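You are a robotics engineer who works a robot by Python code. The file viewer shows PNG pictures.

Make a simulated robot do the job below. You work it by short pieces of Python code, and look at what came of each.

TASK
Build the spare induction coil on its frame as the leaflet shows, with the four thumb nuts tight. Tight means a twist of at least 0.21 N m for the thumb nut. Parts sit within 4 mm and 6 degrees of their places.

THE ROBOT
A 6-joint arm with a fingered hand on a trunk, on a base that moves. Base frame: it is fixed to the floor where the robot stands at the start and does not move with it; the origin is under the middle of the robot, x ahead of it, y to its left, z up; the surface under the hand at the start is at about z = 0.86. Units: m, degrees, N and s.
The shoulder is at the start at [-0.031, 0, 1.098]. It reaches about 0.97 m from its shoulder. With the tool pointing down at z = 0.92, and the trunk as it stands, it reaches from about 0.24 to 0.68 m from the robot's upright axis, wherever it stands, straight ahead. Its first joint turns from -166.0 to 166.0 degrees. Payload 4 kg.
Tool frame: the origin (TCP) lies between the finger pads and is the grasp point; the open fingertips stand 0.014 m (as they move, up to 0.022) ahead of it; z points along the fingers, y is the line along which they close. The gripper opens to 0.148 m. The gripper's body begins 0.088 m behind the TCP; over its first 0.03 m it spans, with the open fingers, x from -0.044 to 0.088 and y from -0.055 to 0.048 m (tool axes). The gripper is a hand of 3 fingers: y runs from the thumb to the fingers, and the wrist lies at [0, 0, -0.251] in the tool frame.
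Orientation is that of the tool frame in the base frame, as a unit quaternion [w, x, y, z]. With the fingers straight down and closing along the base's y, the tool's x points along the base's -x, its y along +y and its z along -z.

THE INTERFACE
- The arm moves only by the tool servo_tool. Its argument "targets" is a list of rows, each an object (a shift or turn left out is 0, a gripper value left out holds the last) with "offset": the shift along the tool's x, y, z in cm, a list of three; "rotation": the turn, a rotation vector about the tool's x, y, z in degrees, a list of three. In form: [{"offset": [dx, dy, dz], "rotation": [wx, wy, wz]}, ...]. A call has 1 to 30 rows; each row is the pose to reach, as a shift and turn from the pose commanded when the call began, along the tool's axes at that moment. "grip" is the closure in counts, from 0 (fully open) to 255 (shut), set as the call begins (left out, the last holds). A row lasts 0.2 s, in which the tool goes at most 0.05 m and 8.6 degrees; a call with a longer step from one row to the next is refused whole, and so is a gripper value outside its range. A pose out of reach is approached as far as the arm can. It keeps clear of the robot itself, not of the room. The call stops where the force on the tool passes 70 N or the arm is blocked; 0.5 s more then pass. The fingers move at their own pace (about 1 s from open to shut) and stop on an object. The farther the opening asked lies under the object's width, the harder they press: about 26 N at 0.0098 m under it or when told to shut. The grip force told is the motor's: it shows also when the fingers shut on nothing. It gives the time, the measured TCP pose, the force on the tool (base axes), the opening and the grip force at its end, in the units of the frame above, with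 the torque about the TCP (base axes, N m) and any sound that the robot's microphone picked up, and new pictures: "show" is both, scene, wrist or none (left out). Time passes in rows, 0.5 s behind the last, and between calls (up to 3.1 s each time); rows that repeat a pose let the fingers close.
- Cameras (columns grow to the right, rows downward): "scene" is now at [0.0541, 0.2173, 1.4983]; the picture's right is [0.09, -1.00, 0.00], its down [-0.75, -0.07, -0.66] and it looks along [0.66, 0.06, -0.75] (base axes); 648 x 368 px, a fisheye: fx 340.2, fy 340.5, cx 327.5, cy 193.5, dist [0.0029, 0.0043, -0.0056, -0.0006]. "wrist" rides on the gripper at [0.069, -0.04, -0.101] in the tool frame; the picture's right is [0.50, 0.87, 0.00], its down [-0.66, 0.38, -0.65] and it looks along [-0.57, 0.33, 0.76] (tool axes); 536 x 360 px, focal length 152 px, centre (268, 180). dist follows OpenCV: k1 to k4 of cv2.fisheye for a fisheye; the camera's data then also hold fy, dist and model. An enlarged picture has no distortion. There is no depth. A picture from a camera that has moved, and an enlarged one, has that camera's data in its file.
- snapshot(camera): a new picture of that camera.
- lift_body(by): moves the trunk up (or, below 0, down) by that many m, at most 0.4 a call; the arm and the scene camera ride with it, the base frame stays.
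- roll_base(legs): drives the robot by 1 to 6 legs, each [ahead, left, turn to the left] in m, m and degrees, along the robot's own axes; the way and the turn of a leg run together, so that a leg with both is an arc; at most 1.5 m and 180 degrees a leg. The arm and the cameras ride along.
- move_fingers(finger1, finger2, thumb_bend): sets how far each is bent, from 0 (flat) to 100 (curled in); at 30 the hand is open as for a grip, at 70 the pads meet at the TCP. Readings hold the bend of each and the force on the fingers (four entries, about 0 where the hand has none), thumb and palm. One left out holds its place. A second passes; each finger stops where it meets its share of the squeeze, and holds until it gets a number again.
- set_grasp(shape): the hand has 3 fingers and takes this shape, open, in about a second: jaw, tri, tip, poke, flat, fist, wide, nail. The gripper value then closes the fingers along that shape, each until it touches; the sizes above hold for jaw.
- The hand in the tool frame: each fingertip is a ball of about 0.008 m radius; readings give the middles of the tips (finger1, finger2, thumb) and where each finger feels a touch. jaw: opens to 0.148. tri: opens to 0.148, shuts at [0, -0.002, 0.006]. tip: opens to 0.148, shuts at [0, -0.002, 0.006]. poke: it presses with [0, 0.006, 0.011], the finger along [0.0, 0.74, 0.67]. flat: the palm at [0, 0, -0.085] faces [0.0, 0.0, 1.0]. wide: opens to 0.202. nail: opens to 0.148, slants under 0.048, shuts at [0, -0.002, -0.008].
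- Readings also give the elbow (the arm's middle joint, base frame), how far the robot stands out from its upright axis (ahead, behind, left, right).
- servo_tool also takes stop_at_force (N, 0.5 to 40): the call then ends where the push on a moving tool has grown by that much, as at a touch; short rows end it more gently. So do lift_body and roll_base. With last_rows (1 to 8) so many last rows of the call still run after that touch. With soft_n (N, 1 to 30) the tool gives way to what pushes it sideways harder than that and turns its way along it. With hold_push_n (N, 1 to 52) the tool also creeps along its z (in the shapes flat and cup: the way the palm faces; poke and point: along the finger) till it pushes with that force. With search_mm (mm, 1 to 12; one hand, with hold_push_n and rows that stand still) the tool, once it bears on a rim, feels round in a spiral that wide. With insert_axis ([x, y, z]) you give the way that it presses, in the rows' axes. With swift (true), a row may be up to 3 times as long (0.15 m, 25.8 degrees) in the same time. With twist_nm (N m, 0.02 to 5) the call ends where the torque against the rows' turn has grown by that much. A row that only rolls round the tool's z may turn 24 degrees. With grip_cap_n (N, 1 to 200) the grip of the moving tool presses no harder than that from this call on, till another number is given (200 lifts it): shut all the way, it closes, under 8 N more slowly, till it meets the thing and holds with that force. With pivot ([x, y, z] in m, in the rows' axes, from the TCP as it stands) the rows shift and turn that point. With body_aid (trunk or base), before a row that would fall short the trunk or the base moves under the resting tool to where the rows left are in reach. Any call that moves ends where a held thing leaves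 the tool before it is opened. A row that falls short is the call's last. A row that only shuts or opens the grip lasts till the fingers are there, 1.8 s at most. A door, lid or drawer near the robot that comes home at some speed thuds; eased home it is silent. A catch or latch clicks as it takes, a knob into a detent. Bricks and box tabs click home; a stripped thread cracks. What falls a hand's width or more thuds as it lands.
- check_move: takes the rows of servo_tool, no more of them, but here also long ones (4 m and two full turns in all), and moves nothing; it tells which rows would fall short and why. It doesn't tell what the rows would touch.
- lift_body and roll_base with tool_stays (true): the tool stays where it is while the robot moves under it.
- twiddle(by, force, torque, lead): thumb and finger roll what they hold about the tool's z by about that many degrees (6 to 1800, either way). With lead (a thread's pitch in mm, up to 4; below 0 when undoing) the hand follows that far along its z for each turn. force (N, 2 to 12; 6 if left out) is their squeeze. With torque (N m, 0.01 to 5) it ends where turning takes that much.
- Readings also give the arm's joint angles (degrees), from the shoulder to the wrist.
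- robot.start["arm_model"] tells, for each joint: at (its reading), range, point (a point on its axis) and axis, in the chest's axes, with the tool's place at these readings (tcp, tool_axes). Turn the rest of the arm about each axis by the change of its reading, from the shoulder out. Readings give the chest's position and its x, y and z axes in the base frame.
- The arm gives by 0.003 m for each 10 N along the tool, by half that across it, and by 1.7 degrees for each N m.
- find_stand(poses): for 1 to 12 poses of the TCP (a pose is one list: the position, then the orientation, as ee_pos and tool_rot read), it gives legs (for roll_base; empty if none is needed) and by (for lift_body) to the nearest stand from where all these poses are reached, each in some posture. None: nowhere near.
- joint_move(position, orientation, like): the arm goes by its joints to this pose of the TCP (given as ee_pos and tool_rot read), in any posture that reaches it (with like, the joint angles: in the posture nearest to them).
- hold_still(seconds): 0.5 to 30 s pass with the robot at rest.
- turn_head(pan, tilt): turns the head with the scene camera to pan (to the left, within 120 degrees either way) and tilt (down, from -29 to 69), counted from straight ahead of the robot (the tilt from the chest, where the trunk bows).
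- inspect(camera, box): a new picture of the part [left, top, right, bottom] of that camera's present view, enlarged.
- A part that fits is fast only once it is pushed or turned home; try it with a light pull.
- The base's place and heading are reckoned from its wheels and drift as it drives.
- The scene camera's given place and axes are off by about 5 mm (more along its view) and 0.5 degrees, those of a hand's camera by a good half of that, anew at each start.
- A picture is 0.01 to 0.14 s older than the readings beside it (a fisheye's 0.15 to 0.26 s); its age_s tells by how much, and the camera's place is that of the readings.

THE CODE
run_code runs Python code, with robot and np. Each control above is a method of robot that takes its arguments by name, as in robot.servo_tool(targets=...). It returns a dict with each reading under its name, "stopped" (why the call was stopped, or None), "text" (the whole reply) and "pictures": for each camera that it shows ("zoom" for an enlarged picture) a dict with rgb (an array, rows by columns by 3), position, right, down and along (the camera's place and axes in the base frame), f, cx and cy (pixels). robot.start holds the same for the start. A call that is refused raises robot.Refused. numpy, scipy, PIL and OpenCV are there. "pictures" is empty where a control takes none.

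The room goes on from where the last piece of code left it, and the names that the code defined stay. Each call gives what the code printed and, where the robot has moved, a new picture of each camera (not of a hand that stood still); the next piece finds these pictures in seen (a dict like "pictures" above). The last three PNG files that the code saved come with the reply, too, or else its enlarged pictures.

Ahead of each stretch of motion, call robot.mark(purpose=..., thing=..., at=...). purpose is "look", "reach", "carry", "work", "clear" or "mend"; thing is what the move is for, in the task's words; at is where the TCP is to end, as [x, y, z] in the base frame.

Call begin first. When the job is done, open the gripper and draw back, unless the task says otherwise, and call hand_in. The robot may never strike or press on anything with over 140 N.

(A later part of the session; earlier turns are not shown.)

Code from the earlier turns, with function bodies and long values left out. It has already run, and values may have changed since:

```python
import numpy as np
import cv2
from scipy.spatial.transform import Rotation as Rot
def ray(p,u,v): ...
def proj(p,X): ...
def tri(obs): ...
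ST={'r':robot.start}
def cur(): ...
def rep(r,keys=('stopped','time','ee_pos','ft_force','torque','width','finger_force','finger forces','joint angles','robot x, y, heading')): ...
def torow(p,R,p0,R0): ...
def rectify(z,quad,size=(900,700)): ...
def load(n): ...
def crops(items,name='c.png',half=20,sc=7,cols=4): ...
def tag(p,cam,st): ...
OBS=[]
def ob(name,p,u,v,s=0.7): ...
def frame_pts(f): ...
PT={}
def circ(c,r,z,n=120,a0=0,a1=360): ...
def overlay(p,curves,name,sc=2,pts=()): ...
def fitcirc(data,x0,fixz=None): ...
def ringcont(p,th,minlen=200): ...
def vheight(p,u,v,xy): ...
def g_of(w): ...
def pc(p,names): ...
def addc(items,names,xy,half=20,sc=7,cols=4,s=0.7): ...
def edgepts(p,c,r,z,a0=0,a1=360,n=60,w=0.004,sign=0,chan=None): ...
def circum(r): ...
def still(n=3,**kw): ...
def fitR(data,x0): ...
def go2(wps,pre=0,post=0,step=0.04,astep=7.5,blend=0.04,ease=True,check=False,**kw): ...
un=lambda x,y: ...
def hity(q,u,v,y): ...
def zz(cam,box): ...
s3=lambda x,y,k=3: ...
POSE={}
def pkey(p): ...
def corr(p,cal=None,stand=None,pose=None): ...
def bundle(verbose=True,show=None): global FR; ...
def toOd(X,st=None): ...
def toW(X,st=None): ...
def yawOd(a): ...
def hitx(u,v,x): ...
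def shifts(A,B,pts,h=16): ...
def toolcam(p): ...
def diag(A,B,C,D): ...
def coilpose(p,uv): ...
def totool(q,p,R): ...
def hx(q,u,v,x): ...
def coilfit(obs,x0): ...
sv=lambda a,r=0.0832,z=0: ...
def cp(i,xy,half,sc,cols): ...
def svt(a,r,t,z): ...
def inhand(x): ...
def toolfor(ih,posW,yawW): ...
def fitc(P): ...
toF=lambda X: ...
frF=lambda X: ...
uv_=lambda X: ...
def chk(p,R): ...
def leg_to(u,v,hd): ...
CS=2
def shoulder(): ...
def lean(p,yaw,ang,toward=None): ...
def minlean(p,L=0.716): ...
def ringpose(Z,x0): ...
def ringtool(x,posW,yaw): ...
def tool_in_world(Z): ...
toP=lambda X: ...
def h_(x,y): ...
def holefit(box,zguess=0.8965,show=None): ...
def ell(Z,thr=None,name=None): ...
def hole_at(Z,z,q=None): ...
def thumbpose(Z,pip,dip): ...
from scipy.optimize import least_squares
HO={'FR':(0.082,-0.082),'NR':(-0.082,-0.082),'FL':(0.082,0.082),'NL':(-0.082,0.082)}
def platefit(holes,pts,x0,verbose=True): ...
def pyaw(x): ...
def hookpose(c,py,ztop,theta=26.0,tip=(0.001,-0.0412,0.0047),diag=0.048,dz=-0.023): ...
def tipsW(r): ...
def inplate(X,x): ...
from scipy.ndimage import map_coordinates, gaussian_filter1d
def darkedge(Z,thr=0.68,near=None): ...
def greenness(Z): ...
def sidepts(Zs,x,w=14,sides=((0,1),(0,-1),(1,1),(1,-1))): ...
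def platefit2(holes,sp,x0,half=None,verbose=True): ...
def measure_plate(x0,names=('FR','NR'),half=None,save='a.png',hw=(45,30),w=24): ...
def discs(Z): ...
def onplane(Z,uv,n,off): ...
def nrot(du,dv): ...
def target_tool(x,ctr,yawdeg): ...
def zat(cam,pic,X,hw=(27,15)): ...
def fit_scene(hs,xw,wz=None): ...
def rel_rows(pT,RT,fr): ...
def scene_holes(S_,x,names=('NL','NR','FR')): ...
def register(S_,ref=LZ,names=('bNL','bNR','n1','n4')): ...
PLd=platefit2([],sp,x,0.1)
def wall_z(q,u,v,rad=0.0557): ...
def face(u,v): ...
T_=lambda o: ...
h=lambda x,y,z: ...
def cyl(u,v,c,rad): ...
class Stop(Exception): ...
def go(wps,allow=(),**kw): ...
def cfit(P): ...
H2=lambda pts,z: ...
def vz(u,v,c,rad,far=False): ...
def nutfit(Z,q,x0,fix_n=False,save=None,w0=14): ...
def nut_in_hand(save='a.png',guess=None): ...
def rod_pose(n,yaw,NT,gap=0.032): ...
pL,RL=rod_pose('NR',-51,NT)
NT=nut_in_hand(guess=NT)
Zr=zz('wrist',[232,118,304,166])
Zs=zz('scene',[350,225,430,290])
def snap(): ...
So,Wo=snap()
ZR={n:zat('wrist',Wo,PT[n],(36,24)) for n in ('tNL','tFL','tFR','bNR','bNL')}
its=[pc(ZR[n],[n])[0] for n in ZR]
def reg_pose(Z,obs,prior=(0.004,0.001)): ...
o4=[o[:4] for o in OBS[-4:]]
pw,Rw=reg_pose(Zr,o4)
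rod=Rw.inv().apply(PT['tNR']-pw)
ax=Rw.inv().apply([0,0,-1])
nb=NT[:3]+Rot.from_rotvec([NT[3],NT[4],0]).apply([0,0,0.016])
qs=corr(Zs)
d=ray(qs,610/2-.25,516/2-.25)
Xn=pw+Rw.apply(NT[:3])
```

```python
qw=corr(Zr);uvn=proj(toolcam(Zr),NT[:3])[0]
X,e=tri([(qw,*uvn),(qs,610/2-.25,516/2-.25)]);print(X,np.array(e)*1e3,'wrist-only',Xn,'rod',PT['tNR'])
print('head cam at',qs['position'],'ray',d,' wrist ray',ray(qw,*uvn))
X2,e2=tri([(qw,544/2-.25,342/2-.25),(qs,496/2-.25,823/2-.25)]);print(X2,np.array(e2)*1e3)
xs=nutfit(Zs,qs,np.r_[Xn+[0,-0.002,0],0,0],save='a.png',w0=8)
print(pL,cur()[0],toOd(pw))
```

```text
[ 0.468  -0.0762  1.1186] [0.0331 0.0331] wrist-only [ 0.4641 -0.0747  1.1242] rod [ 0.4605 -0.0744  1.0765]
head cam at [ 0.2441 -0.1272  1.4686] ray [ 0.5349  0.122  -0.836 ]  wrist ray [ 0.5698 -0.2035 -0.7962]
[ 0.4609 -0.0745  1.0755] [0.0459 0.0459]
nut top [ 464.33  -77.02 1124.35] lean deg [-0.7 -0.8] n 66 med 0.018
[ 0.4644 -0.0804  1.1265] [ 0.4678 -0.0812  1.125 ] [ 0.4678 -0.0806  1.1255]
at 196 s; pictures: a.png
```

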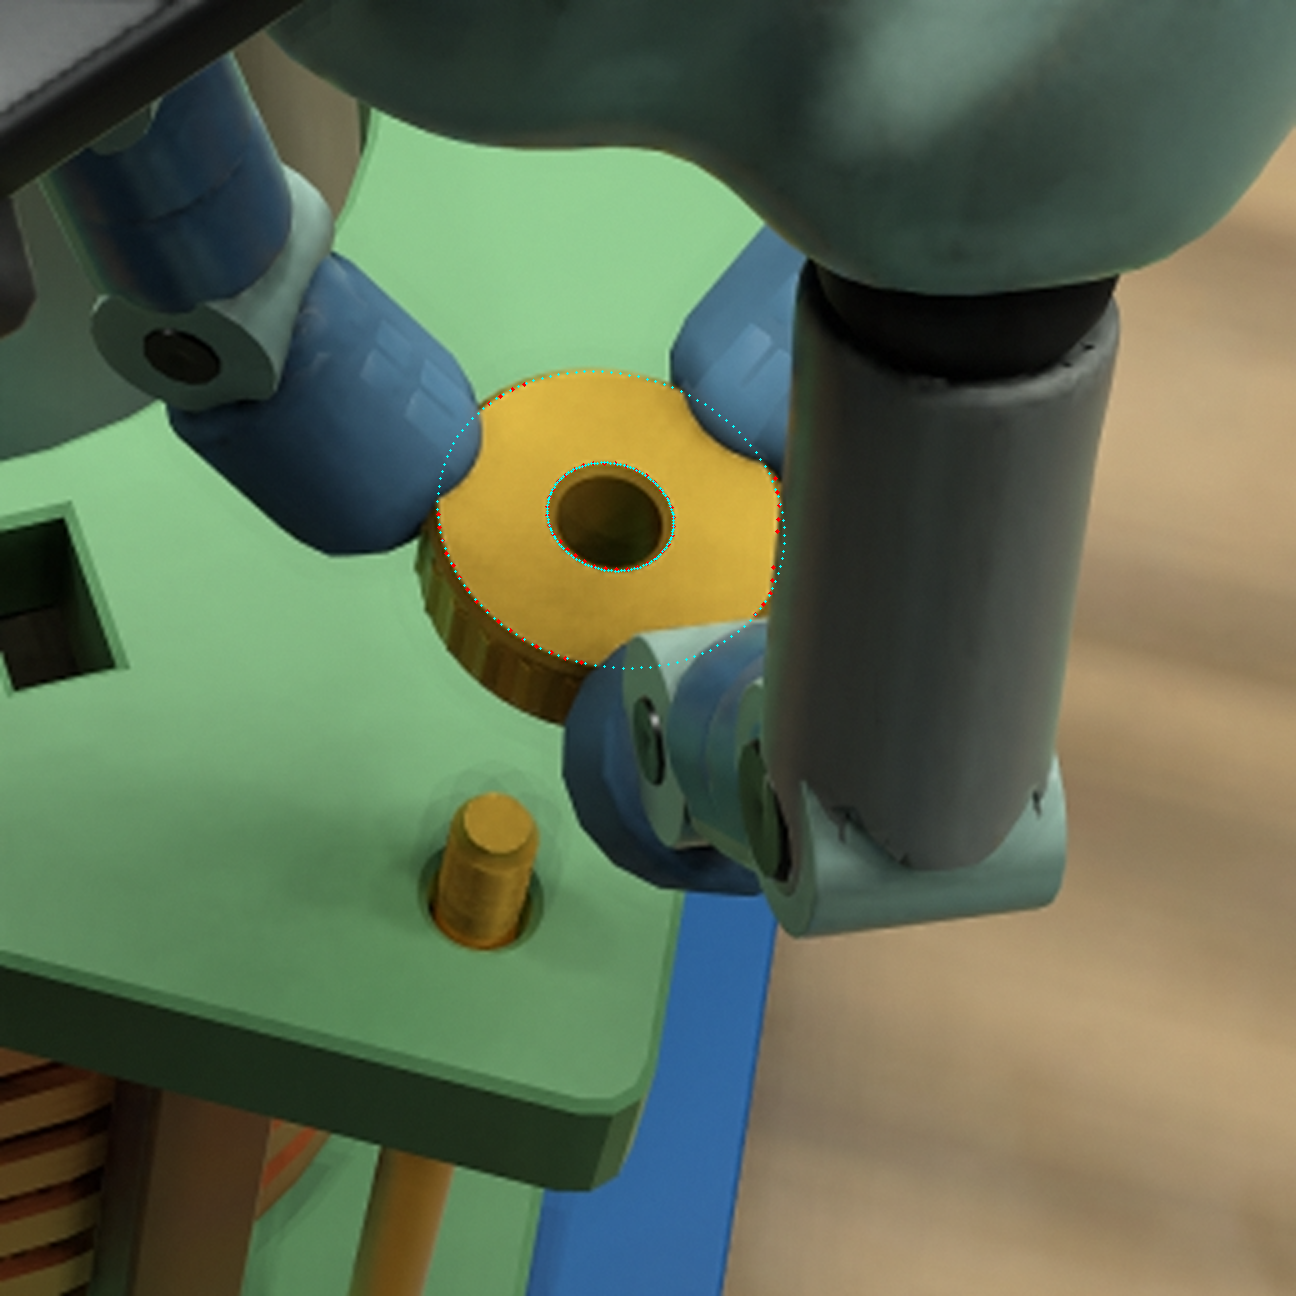

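```python
Zs2_=zz('scene',[350,225,430,290]);Zr2_=zz('wrist',[232,118,304,166])
print(Zs.get('age_s'),Zs2_.get('age_s'),Zr.get('age_s'),Zr2_.get('age_s'),Zr['position'],Zr2_['position'])
print('scene shift',shifts(Zs,Zs2_,[(305,258),(248,412)],h=30),'wrist shift',shifts(Zr,Zr2_,[(272,171),(283,290)],h=30))
xs=nutfit(Zs2_,corr(Zs2_),xs,w0=10)
r=robot.check_move(targets=[{'offset':[0,0,0]}]);print(r['text'])
p,R=cur();print([ (p+R.apply(t)).round(4) for t in ST['r']['fingertips']])
```

```text
0.205 0.205 0.1 0.1 [ 0.394  -0.0522  1.2267] [ 0.394  -0.0522  1.2267]
scene shift [(0, 0, 1.0), (0, 0, 1.0)] wrist shift [(0, 0, 1.0), (0, 0, 1.0)]
nut top [ 464.3   -77.02 1124.41] lean deg [-0.7 -0.8] n 66 med 0.018
every row is in reach
fingertips at the last pose, as now bent (base frame): [[0.463, -0.06, 1.121], [0.483, -0.087, 1.122], [0.45, -0.092, 1.121]]
[array([ 0.4653, -0.0613,  1.1185]), array([ 0.4848, -0.088 ,  1.1192]), array([ 0.4523, -0.0941,  1.1194])]
at 196 s; pictures: scene, wrist, 492_zoom.png, 493_zoom.png
```

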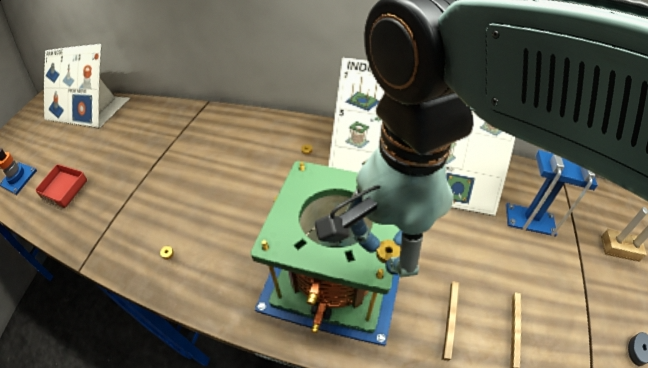

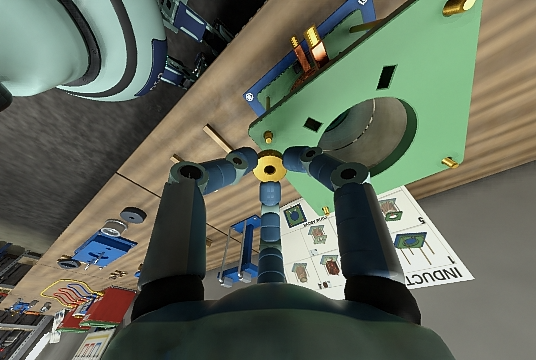

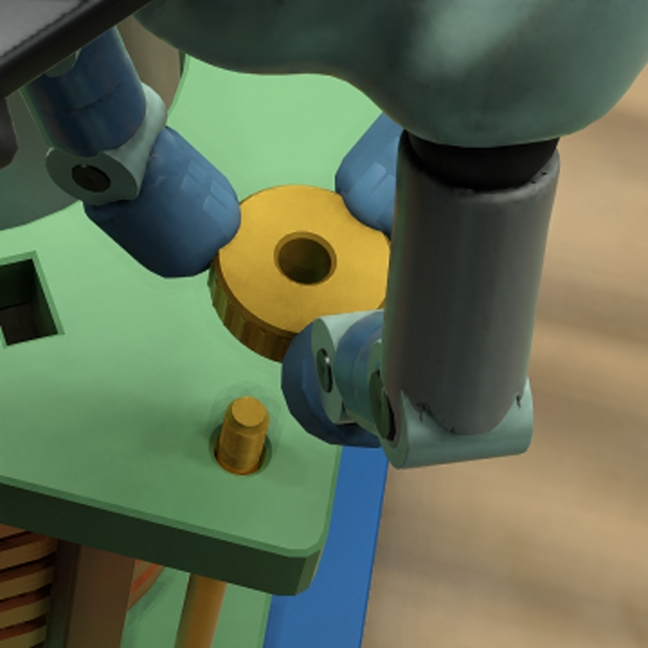

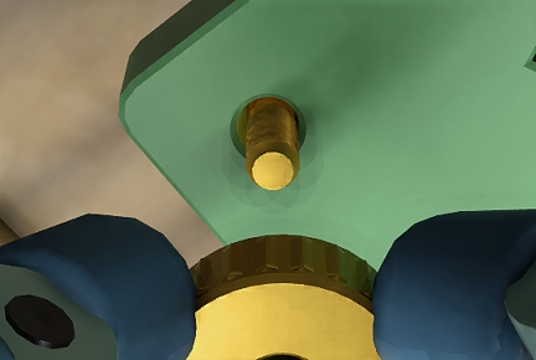

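```python
def wrows(dw,fr,rot=None):
    """rows for a shift given in the odometry frame, from the commanded pose"""
    p,R=cur();d=R.inv().apply(dw)*100
    return [{'offset':[float(a) for a in d*f]} for f in fr]
def lm_auto(Wp,names,ref=None):
    """centres of the flat rod tips, found as the even patch at the predicted place"""
    out=[];its=[]
    for n in names:
        u,v=proj(corr(Wp),PT[n])[0]
        if not(8<u<528 and 8<v<352): continue
        Z=zat('wrist',Wp,PT[n],(36,24));q=corr(Z);u,v=proj(q,PT[n])[0]
        a=cv2.GaussianBlur(np.array(Z['rgb'],np.float32),(0,0),0.8)
        e=proj(q,circ(PT[n],0.003,PT[n][2],40))-[u,v];best=None
        gx=cv2.Sobel(a,cv2.CV_32F,1,0);gy=cv2.Sobel(a,cv2.CV_32F,0,1);g=np.sqrt((gx**2+gy**2).sum(2))
        gold=(a[:,:,0]>1.25*a[:,:,2])&(a[:,:,0]>0.95*a[:,:,1])
        S=np.arange(-22,22.1,0.5);DU,DV=np.meshgrid(S,S)
        def samp(im,pts): return map_coordinates(im,[(v+DV)[...,None]+pts[:,1],(u+DU)[...,None]+pts[:,0]],order=1,mode='nearest')
        inner=np.r_[e[::2]*0.75,e[::4]*0.4]
        sc=np.minimum(samp(g,e),120).mean(-1)-1.5*samp(g,inner).mean(-1)-200*(1-samp(gold.astype(float),inner).mean(-1))
        i,j=np.unravel_index(np.argmax(sc),sc.shape);its.append((Z,u+S[j],v+S[i]))
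        if sc[i,j]>25: out.append((n,Z,u+S[j],v+S[i]))
        print(n,S[j],S[i],round(sc[i,j]),end='; ')
    return out,its
r=rep(robot.servo_tool(targets=wrows(np.array([-0.0022,-0.0004,-0.0275]),[0.4,0.8,1,1])))
Sp,Wp=snap();NT=nut_in_hand(guess=NT,save=None)
o,its=lm_auto(Wp,['tNL','tFL','tFR']);crops(its,'c.png',half=50,sc=3,cols=4)
pw,Rw=reg_pose(o[0][1],o)
rod=Rw.inv().apply(PT['tNR']-pw);nb=NT[:3]+Rot.from_rotvec([NT[3],NT[4],0]).apply([0,0,0.016])
print('rod - nut bottom, tool',((rod-nb)*1e3).round(2),'world',(Rw.apply(rod-nb)*1e3).round(2))
Zs=zz('scene',[350,230,430,295]);xs=nutfit(Zs,corr(Zs),np.r_[pw+Rw.apply(NT[:3]),0,0],save='a.png',w0=12);print('head: rod - nut top',((PT['tNR']-xs[:3])*1e3).round(2))
```

```text
stopped: None | time: 197.0 | ee_pos: [0.4634, -0.0816, 1.097] | ft_force: [0.7, -0.2, -0.3] | torque: [-0.01, 0.01, -0.01] | width: 0.0242 | finger_force: 10.2 | finger forces: [8.9, 7.8, 0.0, 0.1, 11.0, 0.0] | joint angles: [-33.0, -12.2, 0.0, 116.4, -5.6, 67.6, 21.7] | robot x, y, heading: [0.2944, -0.3447, 25.6] | yaw -51.2 z-axis [-0.     0.004 -1.   ]
    touch : [[0.014, 0.0064, 0.0059], [-0.0114, 0.0043, 0.0051], [-0.0002, -0.0144, 0.0063]]
    joints allow a turn about the tool's z of : [150.0, -190.0]
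    stops so far : 1
nut top [ 1.33 -1.74  1.35] lean deg [-0.7 -0.5] n 71 med 0.011
tFL -14.0 8.0 97; tFR -4.0 6.5 19; pose fix [ 0.08  0.14 -0.11] [ 0.3 -0.5 -0.4] res [ 0.  -0.1]
rod - nut bottom, tool [ 1.16 -0.82  4.6 ] world [-1.38  0.39 -4.6 ]
nut top [ 461.13  -74.22 1099.  ] lean deg [-0.  -0.6] n 69 med 0.022
head: rod - nut top [ -0.63  -0.16 -22.52]
at 197 s; pictures: scene, wrist, c.png, a.png
```

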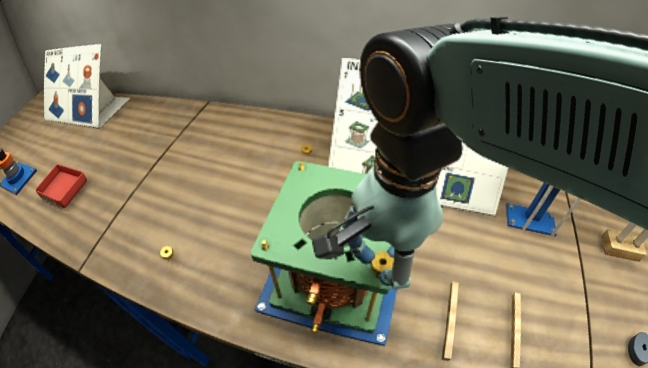

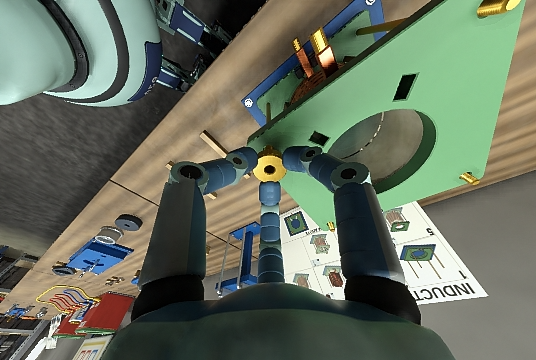

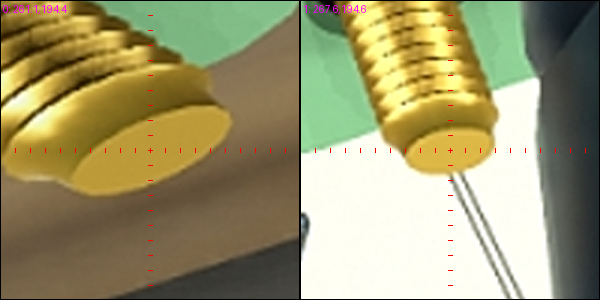

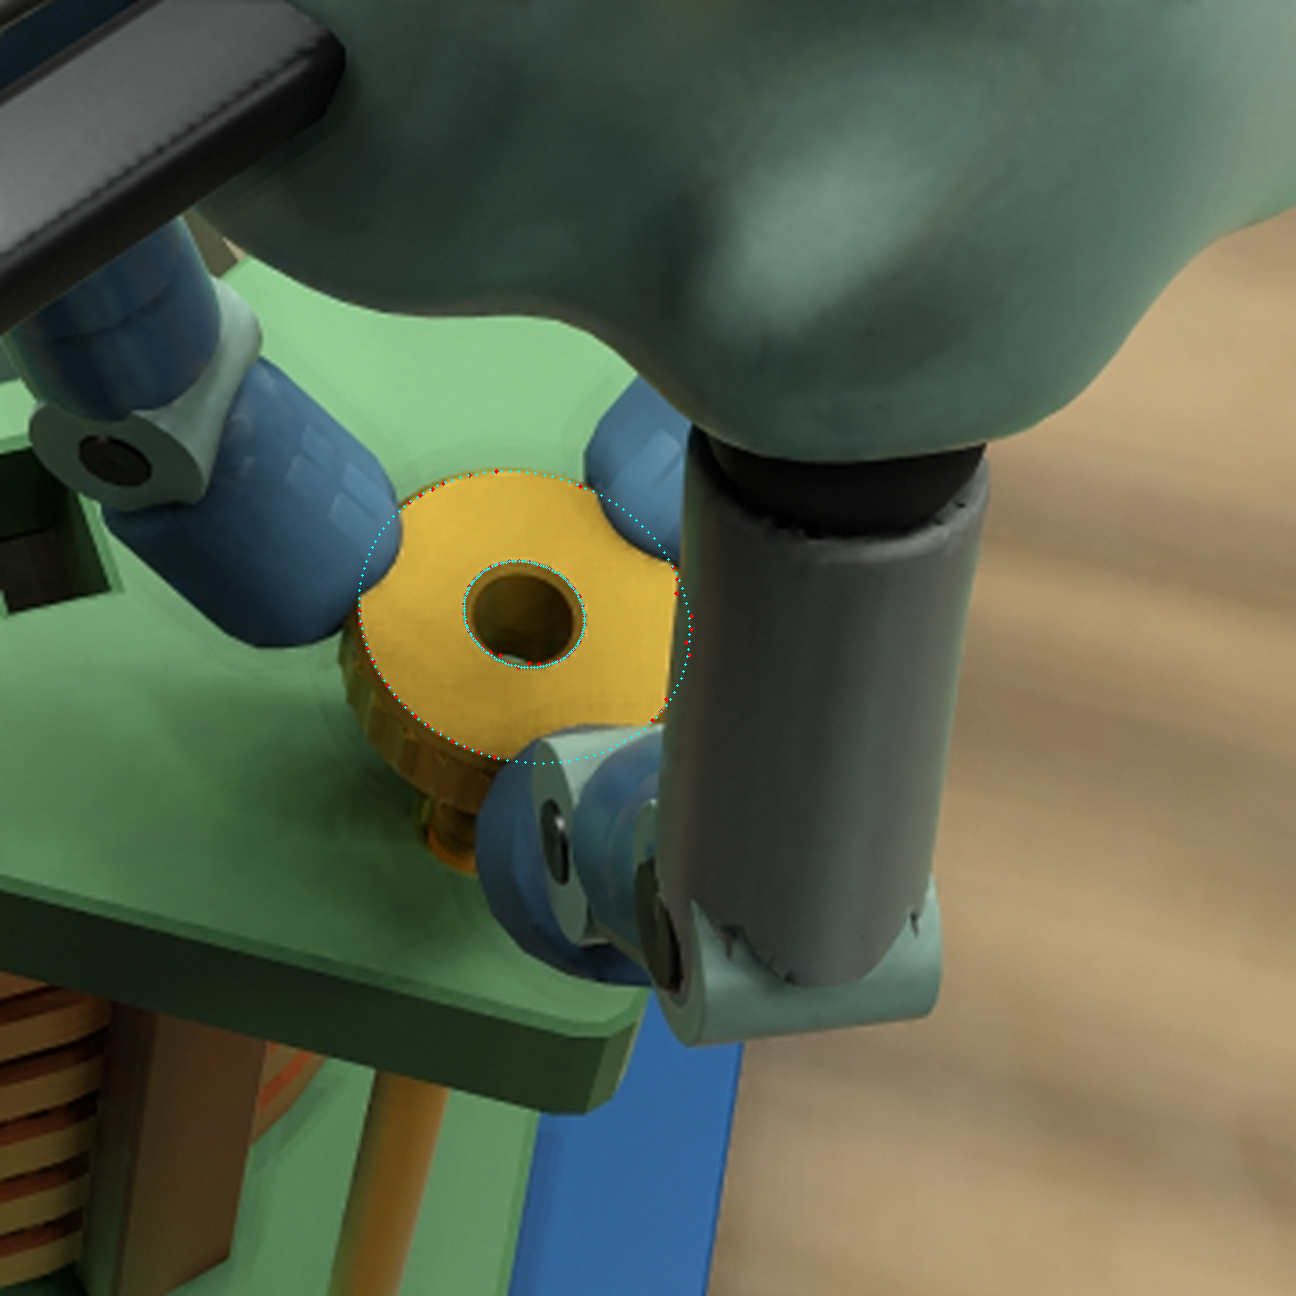

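```python
rows=wrows(np.array([-0.001,0.0001,-0.002]),[1])+[wrows(np.array([-0.001,0.0001,-dz]),[1])[0] for dz in (0.004,0.006,0.008,0.010,0.012,0.014)]
r=rep(robot.servo_tool(targets=rows,stop_at_force=3));print(r['bend'],r['fingertips'])
NT=nut_in_hand(guess=NT,save='b.png')
Zs=zz('scene',[350,230,430,295]);xs=nutfit(Zs,corr(Zs),xs-np.r_[0,0,0.007,0,0],save='a.png',w0=14);print('head: rod - nut top',((PT['tNR']-xs[:3])*1e3).round(2))
```

```text
stopped: stopped in row 7: the force on the tool changed by as much as was asked; the commanded pose now lies on the row's line, as far along as the tool got | time: 199.1 | ee_pos: [0.4631, -0.0801, 1.0878] | ft_force: [0.7, 0.2, -2.0] | torque: [-0.04, -0.04, 0.01] | width: 0.0241 | finger_force: 10.2 | finger forces: [8.9, 7.7, 0.0, 0.0, 10.7, 0.0] | joint angles: [-32.9, -11.7, 0.0, 117.7, -5.6, 65.8, 21.7] | robot x, y, heading: [0.2944, -0.3447, 25.6] | yaw -51.2 z-axis [-0.001  0.003 -1.   ]
    touch : [[0.0131, 0.006, 0.0058], [-0.0117, 0.005, 0.0047], [0.0006, -0.0153, 0.0061]]
    joints allow a turn about the tool's z of : [150.0, -190.0]
    stops so far : 1
    stopped in row 7 : the force on the tool changed by as much as was asked; the commanded pose now lies on the row's line, as far along as the tool got
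[64.0, 65.0, 63.0] [[0.0171, 0.0105, 0.0065], [-0.016, 0.009, 0.0058], [-0.0003, -0.0202, 0.0056]]
nut top [ 1.28 -1.75  1.54] lean deg [-0.1 -0.3] n 70 med 0.009
nut top [ 460.48  -74.26 1085.29] lean deg [-0.1 -0.2] n 62 med 0.017
head: rod - nut top [ 0.02 -0.13 -8.81]
at 199 s; pictures: scene, wrist, b.png, a.png
```

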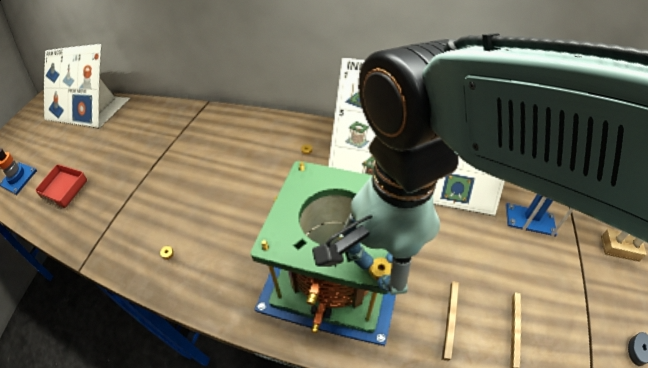

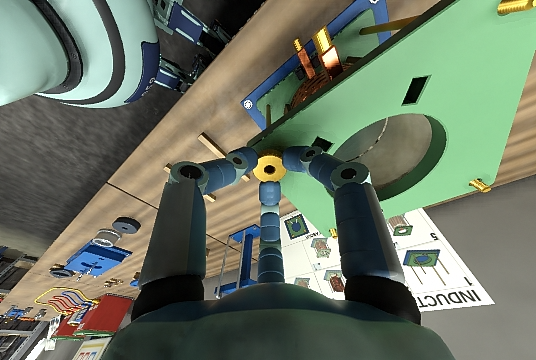

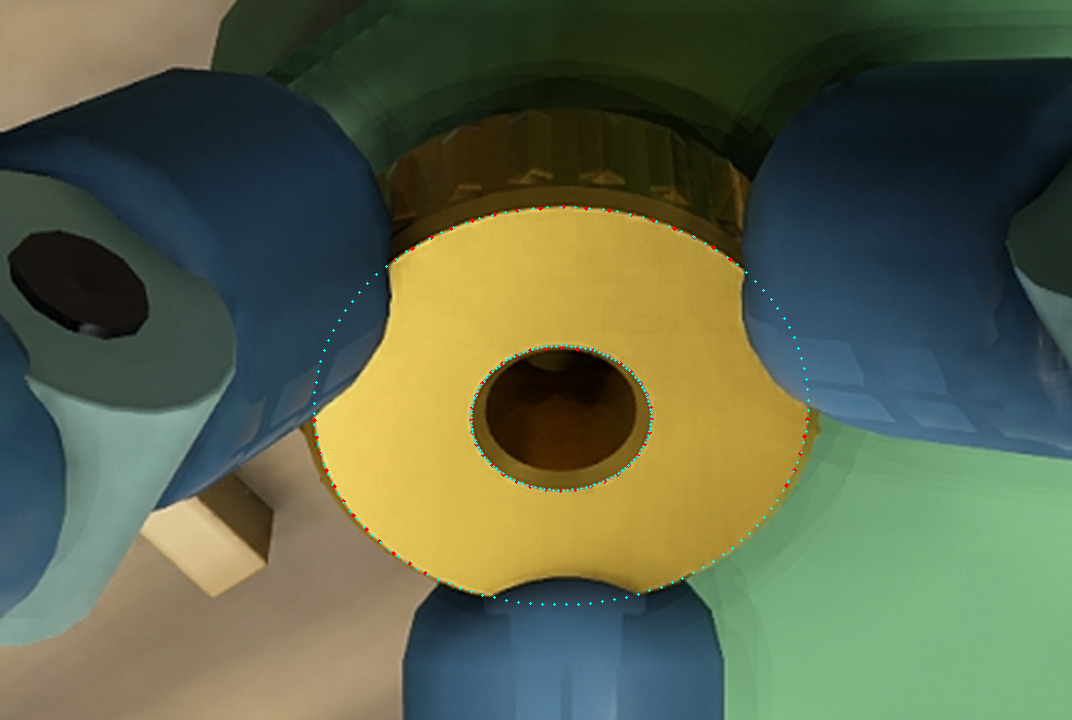

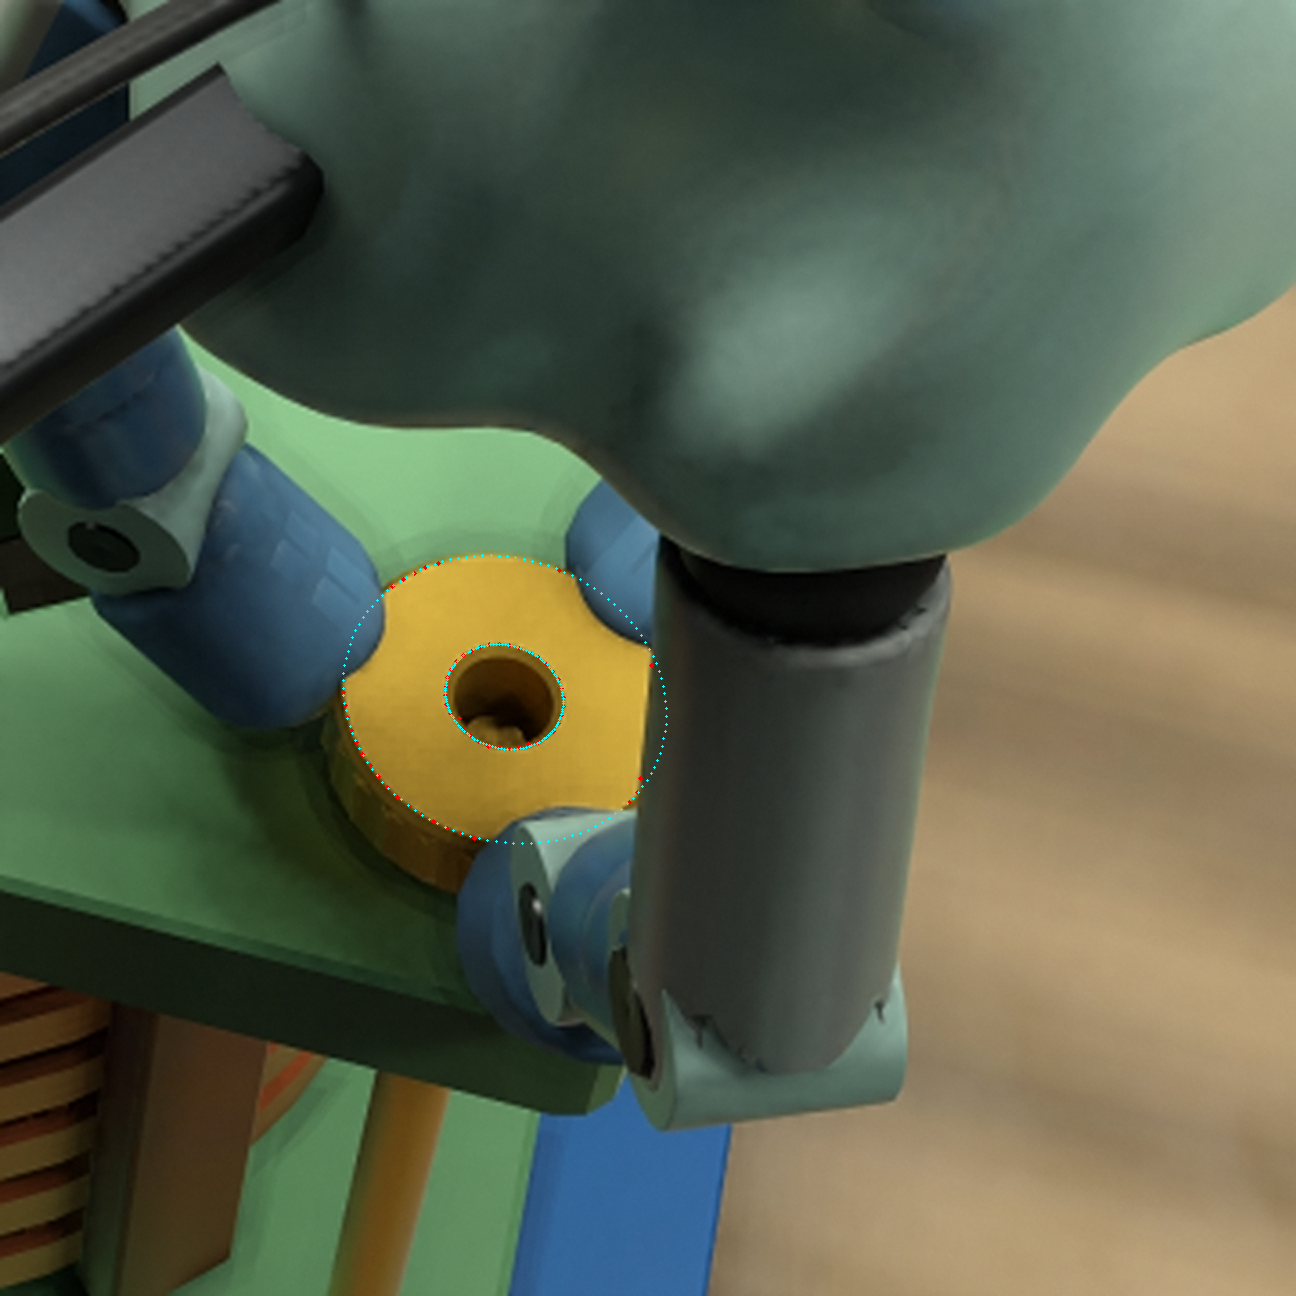

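```python
robot.mark(purpose='work',thing='thumb nut',at=[0.463,-0.080,1.083])
r=rep(robot.twiddle(by=720,lead=1.25,torque=0.06));print(r['text'])
Zs=zz('scene',[350,230,430,295]);xs=nutfit(Zs,corr(Zs),xs-np.r_[0,0,0.002,0,0],save='a.png',w0=14);print('head: rod - nut top',((PT['tNR']-xs[:3])*1e3).round(2))
NT=nut_in_hand(guess=NT,save='b.png')
```

```text
stopped: None | time: 247.2 | ee_pos: [0.463, -0.0791, 1.0832] | ft_force: [-0.2, -0.5, -0.1] | torque: [0.04, 0.01, 0.01] | width: 0.033 | finger_force: 0.0 | finger forces: [0.0, 0.0, 0.1, 0.1, 0.1, 0.0] | joint angles: [-33.3, -11.6, 0.0, 118.2, -6.1, 65.2, 22.7] | robot x, y, heading: [0.2944, -0.3447, 25.6] | yaw -51.4 z-axis [ 0.003  0.001 -1.   ]
    mean force : [0.2, -0.13, -0.08]
    stops so far : 1
    fingers rolled : 720.0
    strokes : 6
time: 247.2
ee_pos: [0.463, -0.0791, 1.0832]
tool_rot: [0.001, 0.434, 0.901, 0.001]
ft_force: [-0.2, -0.5, -0.1]
mean force: [0.2, -0.13, -0.08]
torque: [0.04, 0.01, 0.01]
width: 0.033
finger_force: 0.0
shape: tip
bend: [61.0, 61.0, 61.0]
finger forces: [0.0, 0.0, 0.1, 0.1, 0.1, 0.0]
fingertips: [[0.0202, 0.0129, 0.0068], [-0.0213, 0.0132, 0.0063], [0.0002, -0.0245, 0.0067]]
joint angles: [-33.3, -11.6, 0.0, 118.2, -6.1, 65.2, 22.7]
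elbow: [0.299, -0.367, 1.4438]
trunk travel left (down, up): [-0.222, 0.094]
robot x, y, heading: [0.2944, -0.3447, 25.6]
stands out: [0.324, 0.303, 0.332, 0.26]
chest position: [0.2326, -0.3753, 1.0756]
chest axes: [[0.8877, 0.4279, -0.1698], [-0.4342, 0.9008, 0.0], [0.153, 0.0737, 0.9855]]
head pan, tilt: [5.2, 48.5]
stops so far: 1
fingers rolled: 720.0
strokes: 6
nut top [ 460.43  -74.39 1083.45] lean deg [ 0.1 -0.2] n 84 med 0.023
head: rod - nut top [ 0.07  0.01 -6.98]
nut top [ 0.16 -0.79  0.32] lean deg [-0. -0.] n 90 med 0.01
at 247 s; pictures: scene, wrist, a.png, b.png
```

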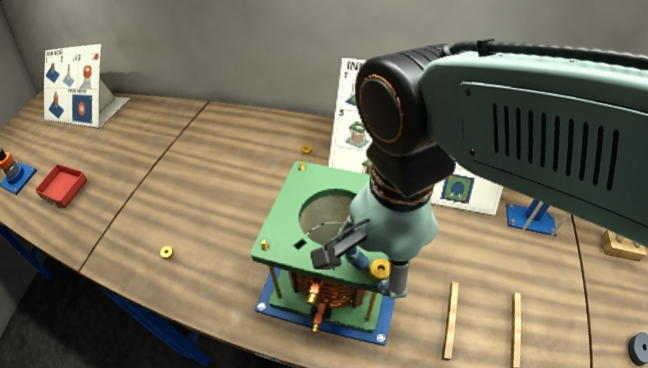

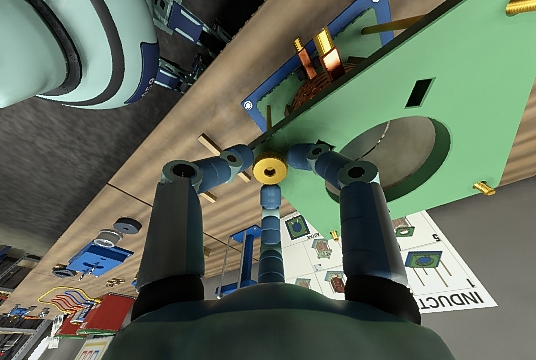

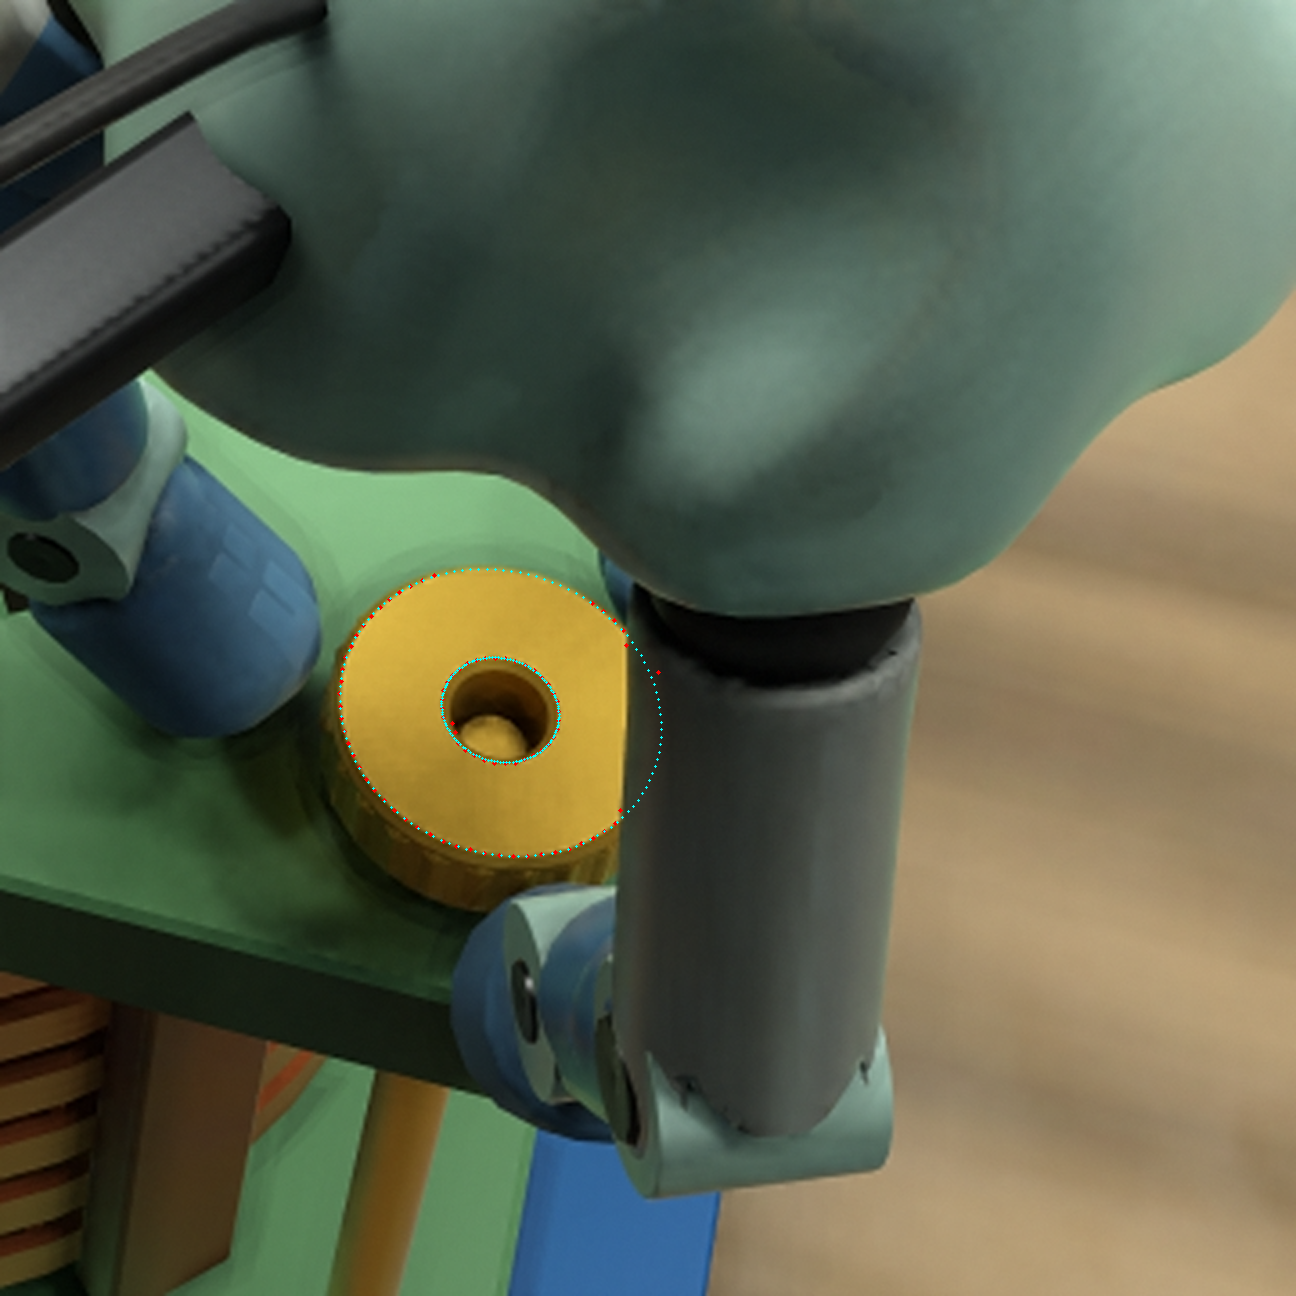

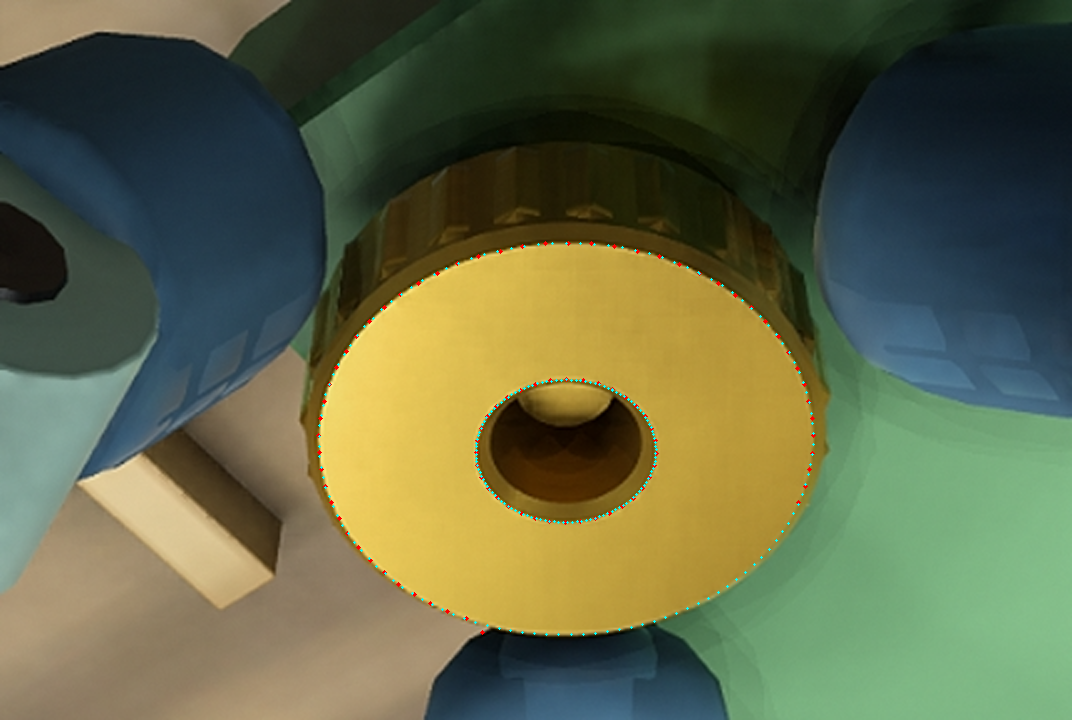

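```python
def plate_now(x0,verbose=True):
    Zs=[zz('wrist',[l,t,l+180,t+121]) for t in (0,121,239) for l in (0,178,356)]
    x=platefit2([],sidepts(Zs,x0,14),x0,0.1,False);sp=sidepts(Zs,x,6);return platefit2([],sp,x,0.1,verbose),sp
Zn_=zz('wrist',[232,142,304,190]);t=toolcam(Zn_)
d=ray(t,566/2-.25,426/2-.25);o=t['position']-NT[:3];a=d[:2]@d[:2];b=o[:2]@d[:2];c=o[:2]@o[:2]-0.003**2;tt=(-b+np.sqrt(b*b-a*c))/a;print('rod top under nut top',(o+d*tt)[2]*1e3)
xw=nutfit(Zn_,corr(Zn_),np.r_[xs[:3],0,0],w0=14)
PLe,sp=plate_now(PLd)
Xp=Rot.from_rotvec(PLe[3:]).apply(np.r_[HO['NR'],0])+PLe[:3];print('nut top over plate',(xw[2]-Xp[2])*1e3)
```

```text
rod top under nut top 6.461281493000223
nut top [ 461.09  -73.43 1083.41] lean deg [-0.1 -0.2] n 91 med 0.011
plate c [0.5184 0.0274 1.0647] yaw 15.76 normal(u,v) deg [-0.03 -0.21] half 0.1000 med 0.025 n [24, 0, 26, 29]
  in tool [ 42.8 107.4  18.7] tilt in tool [-0.24  0.04]  corners z [1.0644, 1.0644, 1.0651, 1.065]
nut top over plate 19.04001618275819
at 247 s; pictures: 519_zoom.png, 520_zoom.png, 521_zoom.png
```

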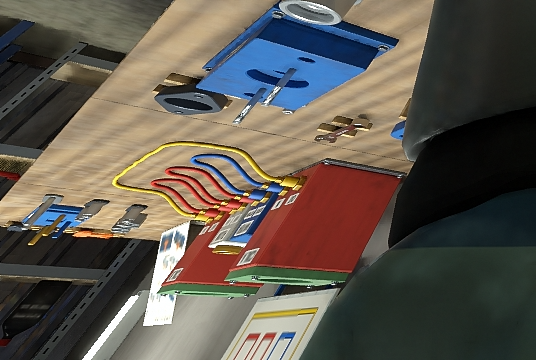

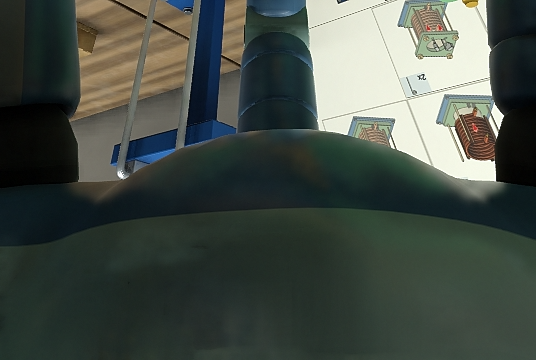

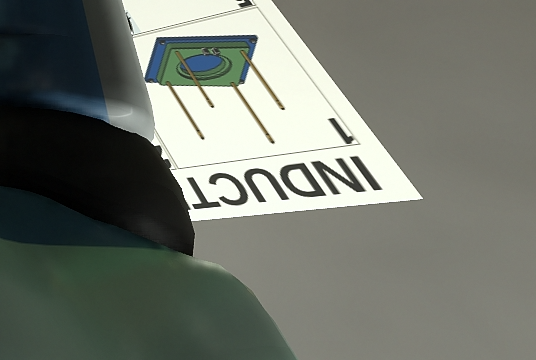

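```python
def room():
    return ST['r'].get('joints allow a turn about the tool\'s z of') or ST.get('room')
def rollrows(deg,dz=0.0,step=23.0):
    n=int(np.ceil(abs(deg)/step+0.8));w=np.ones(n)
    if n>=3: w[0]=w[-1]=0.6
    t=np.cumsum(w)/w.sum();return [{'rotation':[0,0,float(deg*f)],**({'offset':[0,0,float(dz*100*f)]} if dz else {})} for f in t]
def roll(deg,dz=0.0,pre=0,step=23.0,**kw):
    rows=[{'rotation':[0,0,0]}]*pre+rollrows(deg,dz,step)
    r=rep(robot.servo_tool(targets=rows,**kw));return r
OPEN=190
r=roll(-180,grip=OPEN)
if r['stopped']: raise Stop(r['stopped'])
r=still(1,grip=255,grip_cap_n=10);print(r['fingertips'])
try:
    r=roll(320,dz=0.0011,twist_nm=0.08)
except robot.Refused as e:
    print('refused',e);r=roll(320,twist_nm=0.08)
print(r['fingertips'])
```

```text
stopped: None | time: 249.5 | ee_pos: [0.4609, -0.0829, 1.0836] | ft_force: [0.0, 0.3, 0.0] | torque: [-0.05, -0.01, 0.03] | width: 0.0365 | finger_force: 0.1 | finger forces: [0.1, 0.0, 0.1, 0.0, 0.0, 0.0] | joint angles: [-33.3, -11.7, 0.0, 118.4, -6.2, 65.2, -157.3] | robot x, y, heading: [0.2944, -0.3447, 25.6] | yaw 128.6 z-axis [ 0.002 -0.001 -1.   ]
    joints allow a turn about the tool's z of : [330.0, -10.0]
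    stops so far : 1
stopped: None | time: 250.6 | ee_pos: [0.4608, -0.0824, 1.0834] | ft_force: [-0.1, 0.2, -0.8] | torque: [0.03, 0.0, 0.05] | width: 0.0239 | finger_force: 7.4 | finger forces: [4.2, 5.3, 0.0, 0.0, 5.5, 0.0] | joint angles: [-33.4, -11.6, 0.0, 118.4, -6.2, 65.2, -157.1] | robot x, y, heading: [0.2944, -0.3447, 25.6] | yaw 128.4 z-axis [ 0.004 -0.002 -1.   ]
    mean force : [0.22, 0.22, 0.65]
    touch : [[0.0126, 0.0054, 0.0061], [-0.0144, 0.0056, 0.0055], [-0.0001, -0.014, 0.006]]
    joints allow a turn about the tool's z of : [330.0, -10.0]
    stops so far : 1
[[0.0173, 0.0099, 0.0057], [-0.0188, 0.0109, 0.0065], [-0.0003, -0.0201, 0.0053]]
stopped: None | time: 254.1 | ee_pos: [0.4616, -0.0808, 1.0815] | ft_force: [-0.2, -0.8, -1.1] | torque: [-0.01, 0.0, -0.01] | width: 0.0247 | finger_force: 7.0 | finger forces: [6.4, 8.8, 0.0, 0.1, 9.2, 0.1] | joint angles: [-33.4, -11.5, 0.0, 118.5, -6.3, 65.0, 163.1] | robot x, y, heading: [0.2944, -0.3447, 25.6] | yaw 168.4 z-axis [ 0.003 -0.006 -1.   ]
    touch : [[0.012, 0.0057, 0.0052], [-0.0139, 0.0062, 0.0056], [0.0003, -0.0141, 0.0057]]
    joints allow a turn about the tool's z of : [10.0, -330.0]
    stops so far : 1
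[[0.0161, 0.0106, 0.0052], [-0.0171, 0.0104, 0.0064], [-0.0003, -0.0201, 0.0053]]
at 254 s; pictures: scene, wrist
```

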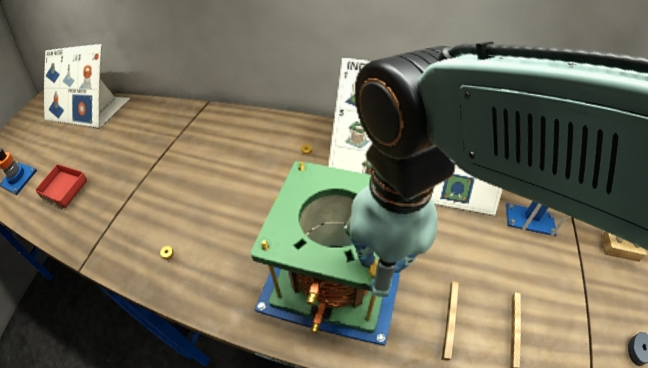

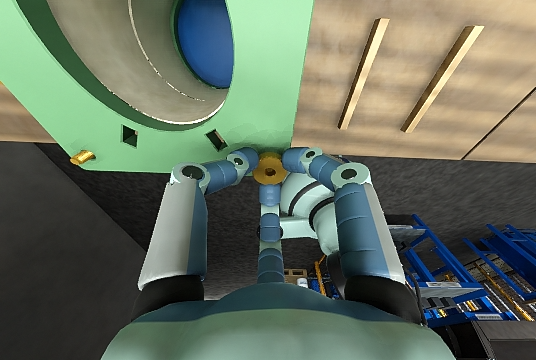

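```python
def stroke(deg=320,back=None,tw=0.08,cap=10):
    back=deg if back is None else back
    r=roll(-back,pre=1,grip=OPEN)
    if r['stopped']: raise Stop(r['stopped'])
    r=still(1,grip=255,grip_cap_n=cap)
    if r['stopped']: raise Stop(r['stopped'])
    r=roll(deg,dz=0.00125*deg/360,twist_nm=tw)
    return r
def gap(n,save='a.png'):
    Z=zz('wrist',[232,142,304,190]);p,R=cur();q=corr(Z)
    nt=nut_in_hand(guess=NT,save=save);pw,Rw=tool_in_world(Z);Xn=pw+Rw.apply(nt[:3])
    x,sp=plate_now(PLd);Xp=Rot.from_rotvec(x[3:]).apply(np.r_[HO[n],0])+x[:3]
    print('nut top over plate %.2f'%((Xn[2]-Xp[2])*1e3),'off axis',((Xn-Xp)[:2]*1e3).round(1));return (Xn[2]-Xp[2])
r=stroke()
gap('NR')
```

```text
stopped: None | time: 258.5 | ee_pos: [0.4612, -0.0803, 1.0819] | ft_force: [-0.1, 0.7, 0.5] | torque: [-0.03, -0.01, -0.01] | width: 0.0371 | finger_force: 0.1 | finger forces: [0.0, 0.1, 0.0, 0.1, 0.0, 0.1] | joint angles: [-33.5, -11.5, 0.0, 118.4, -6.3, 65.1, -157.1] | robot x, y, heading: [0.2944, -0.3447, 25.6] | yaw 128.7 z-axis [ 0.003 -0.004 -1.   ]
    joints allow a turn about the tool's z of : [330.0, -10.0]
    stops so far : 1
stopped: None | time: 259.7 | ee_pos: [0.4606, -0.0802, 1.0828] | ft_force: [0.3, 1.0, 0.3] | torque: [0.02, -0.02, -0.04] | width: 0.0246 | finger_force: 10.3 | finger forces: [7.9, 8.8, 0.0, 0.0, 9.7, 0.0] | joint angles: [-33.5, -11.5, 0.0, 118.5, -6.3, 65.0, -156.9] | robot x, y, heading: [0.2944, -0.3447, 25.6] | yaw 128.3 z-axis [ 0.005 -0.004 -1.   ]
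    mean force : [0.26, 0.52, 0.16]
    touch : [[0.0139, 0.006, 0.0043], [-0.0125, 0.0063, 0.0061], [-0.0004, -0.0142, 0.0058]]
    joints allow a turn about the tool's z of : [330.0, -10.0]
    stops so far : 1
stopped: None | time: 263.1 | ee_pos: [0.4615, -0.0805, 1.0811] | ft_force: [0.0, -0.6, 0.7] | torque: [0.0, -0.02, 0.04] | width: 0.0237 | finger_force: 10.1 | finger forces: [7.6, 8.9, 0.1, 0.1, 10.8, 0.0] | joint angles: [-33.4, -11.6, 0.0, 118.7, -6.2, 64.7, 163.0] | robot x, y, heading: [0.2944, -0.3447, 25.6] | yaw 168.3 z-axis [ 0.002 -0.    -1.   ]
    touch : [[0.014, 0.0061, 0.0051], [-0.013, 0.0067, 0.006], [0.0005, -0.0148, 0.0059]]
    joints allow a turn about the tool's z of : [10.0, -330.0]
    stops so far : 1
nut top [ 0.33 -0.7  -0.14] lean deg [-0.1 -0.6] n 64 med 0.009
plate c [0.5174 0.0255 1.0644] yaw 14.68 normal(u,v) deg [ 0.66 -0.41] half 0.1000 med 0.034 n [0, 21, 13, 20]
  in tool [  36.4 -109.6   16.8] tilt in tool [0.89 0.06]  corners z [1.0628, 1.0647, 1.064, 1.0659]
nut top over plate 16.20 off axis [1.4 0.5]
at 263 s; pictures: scene, wrist, a.png
```

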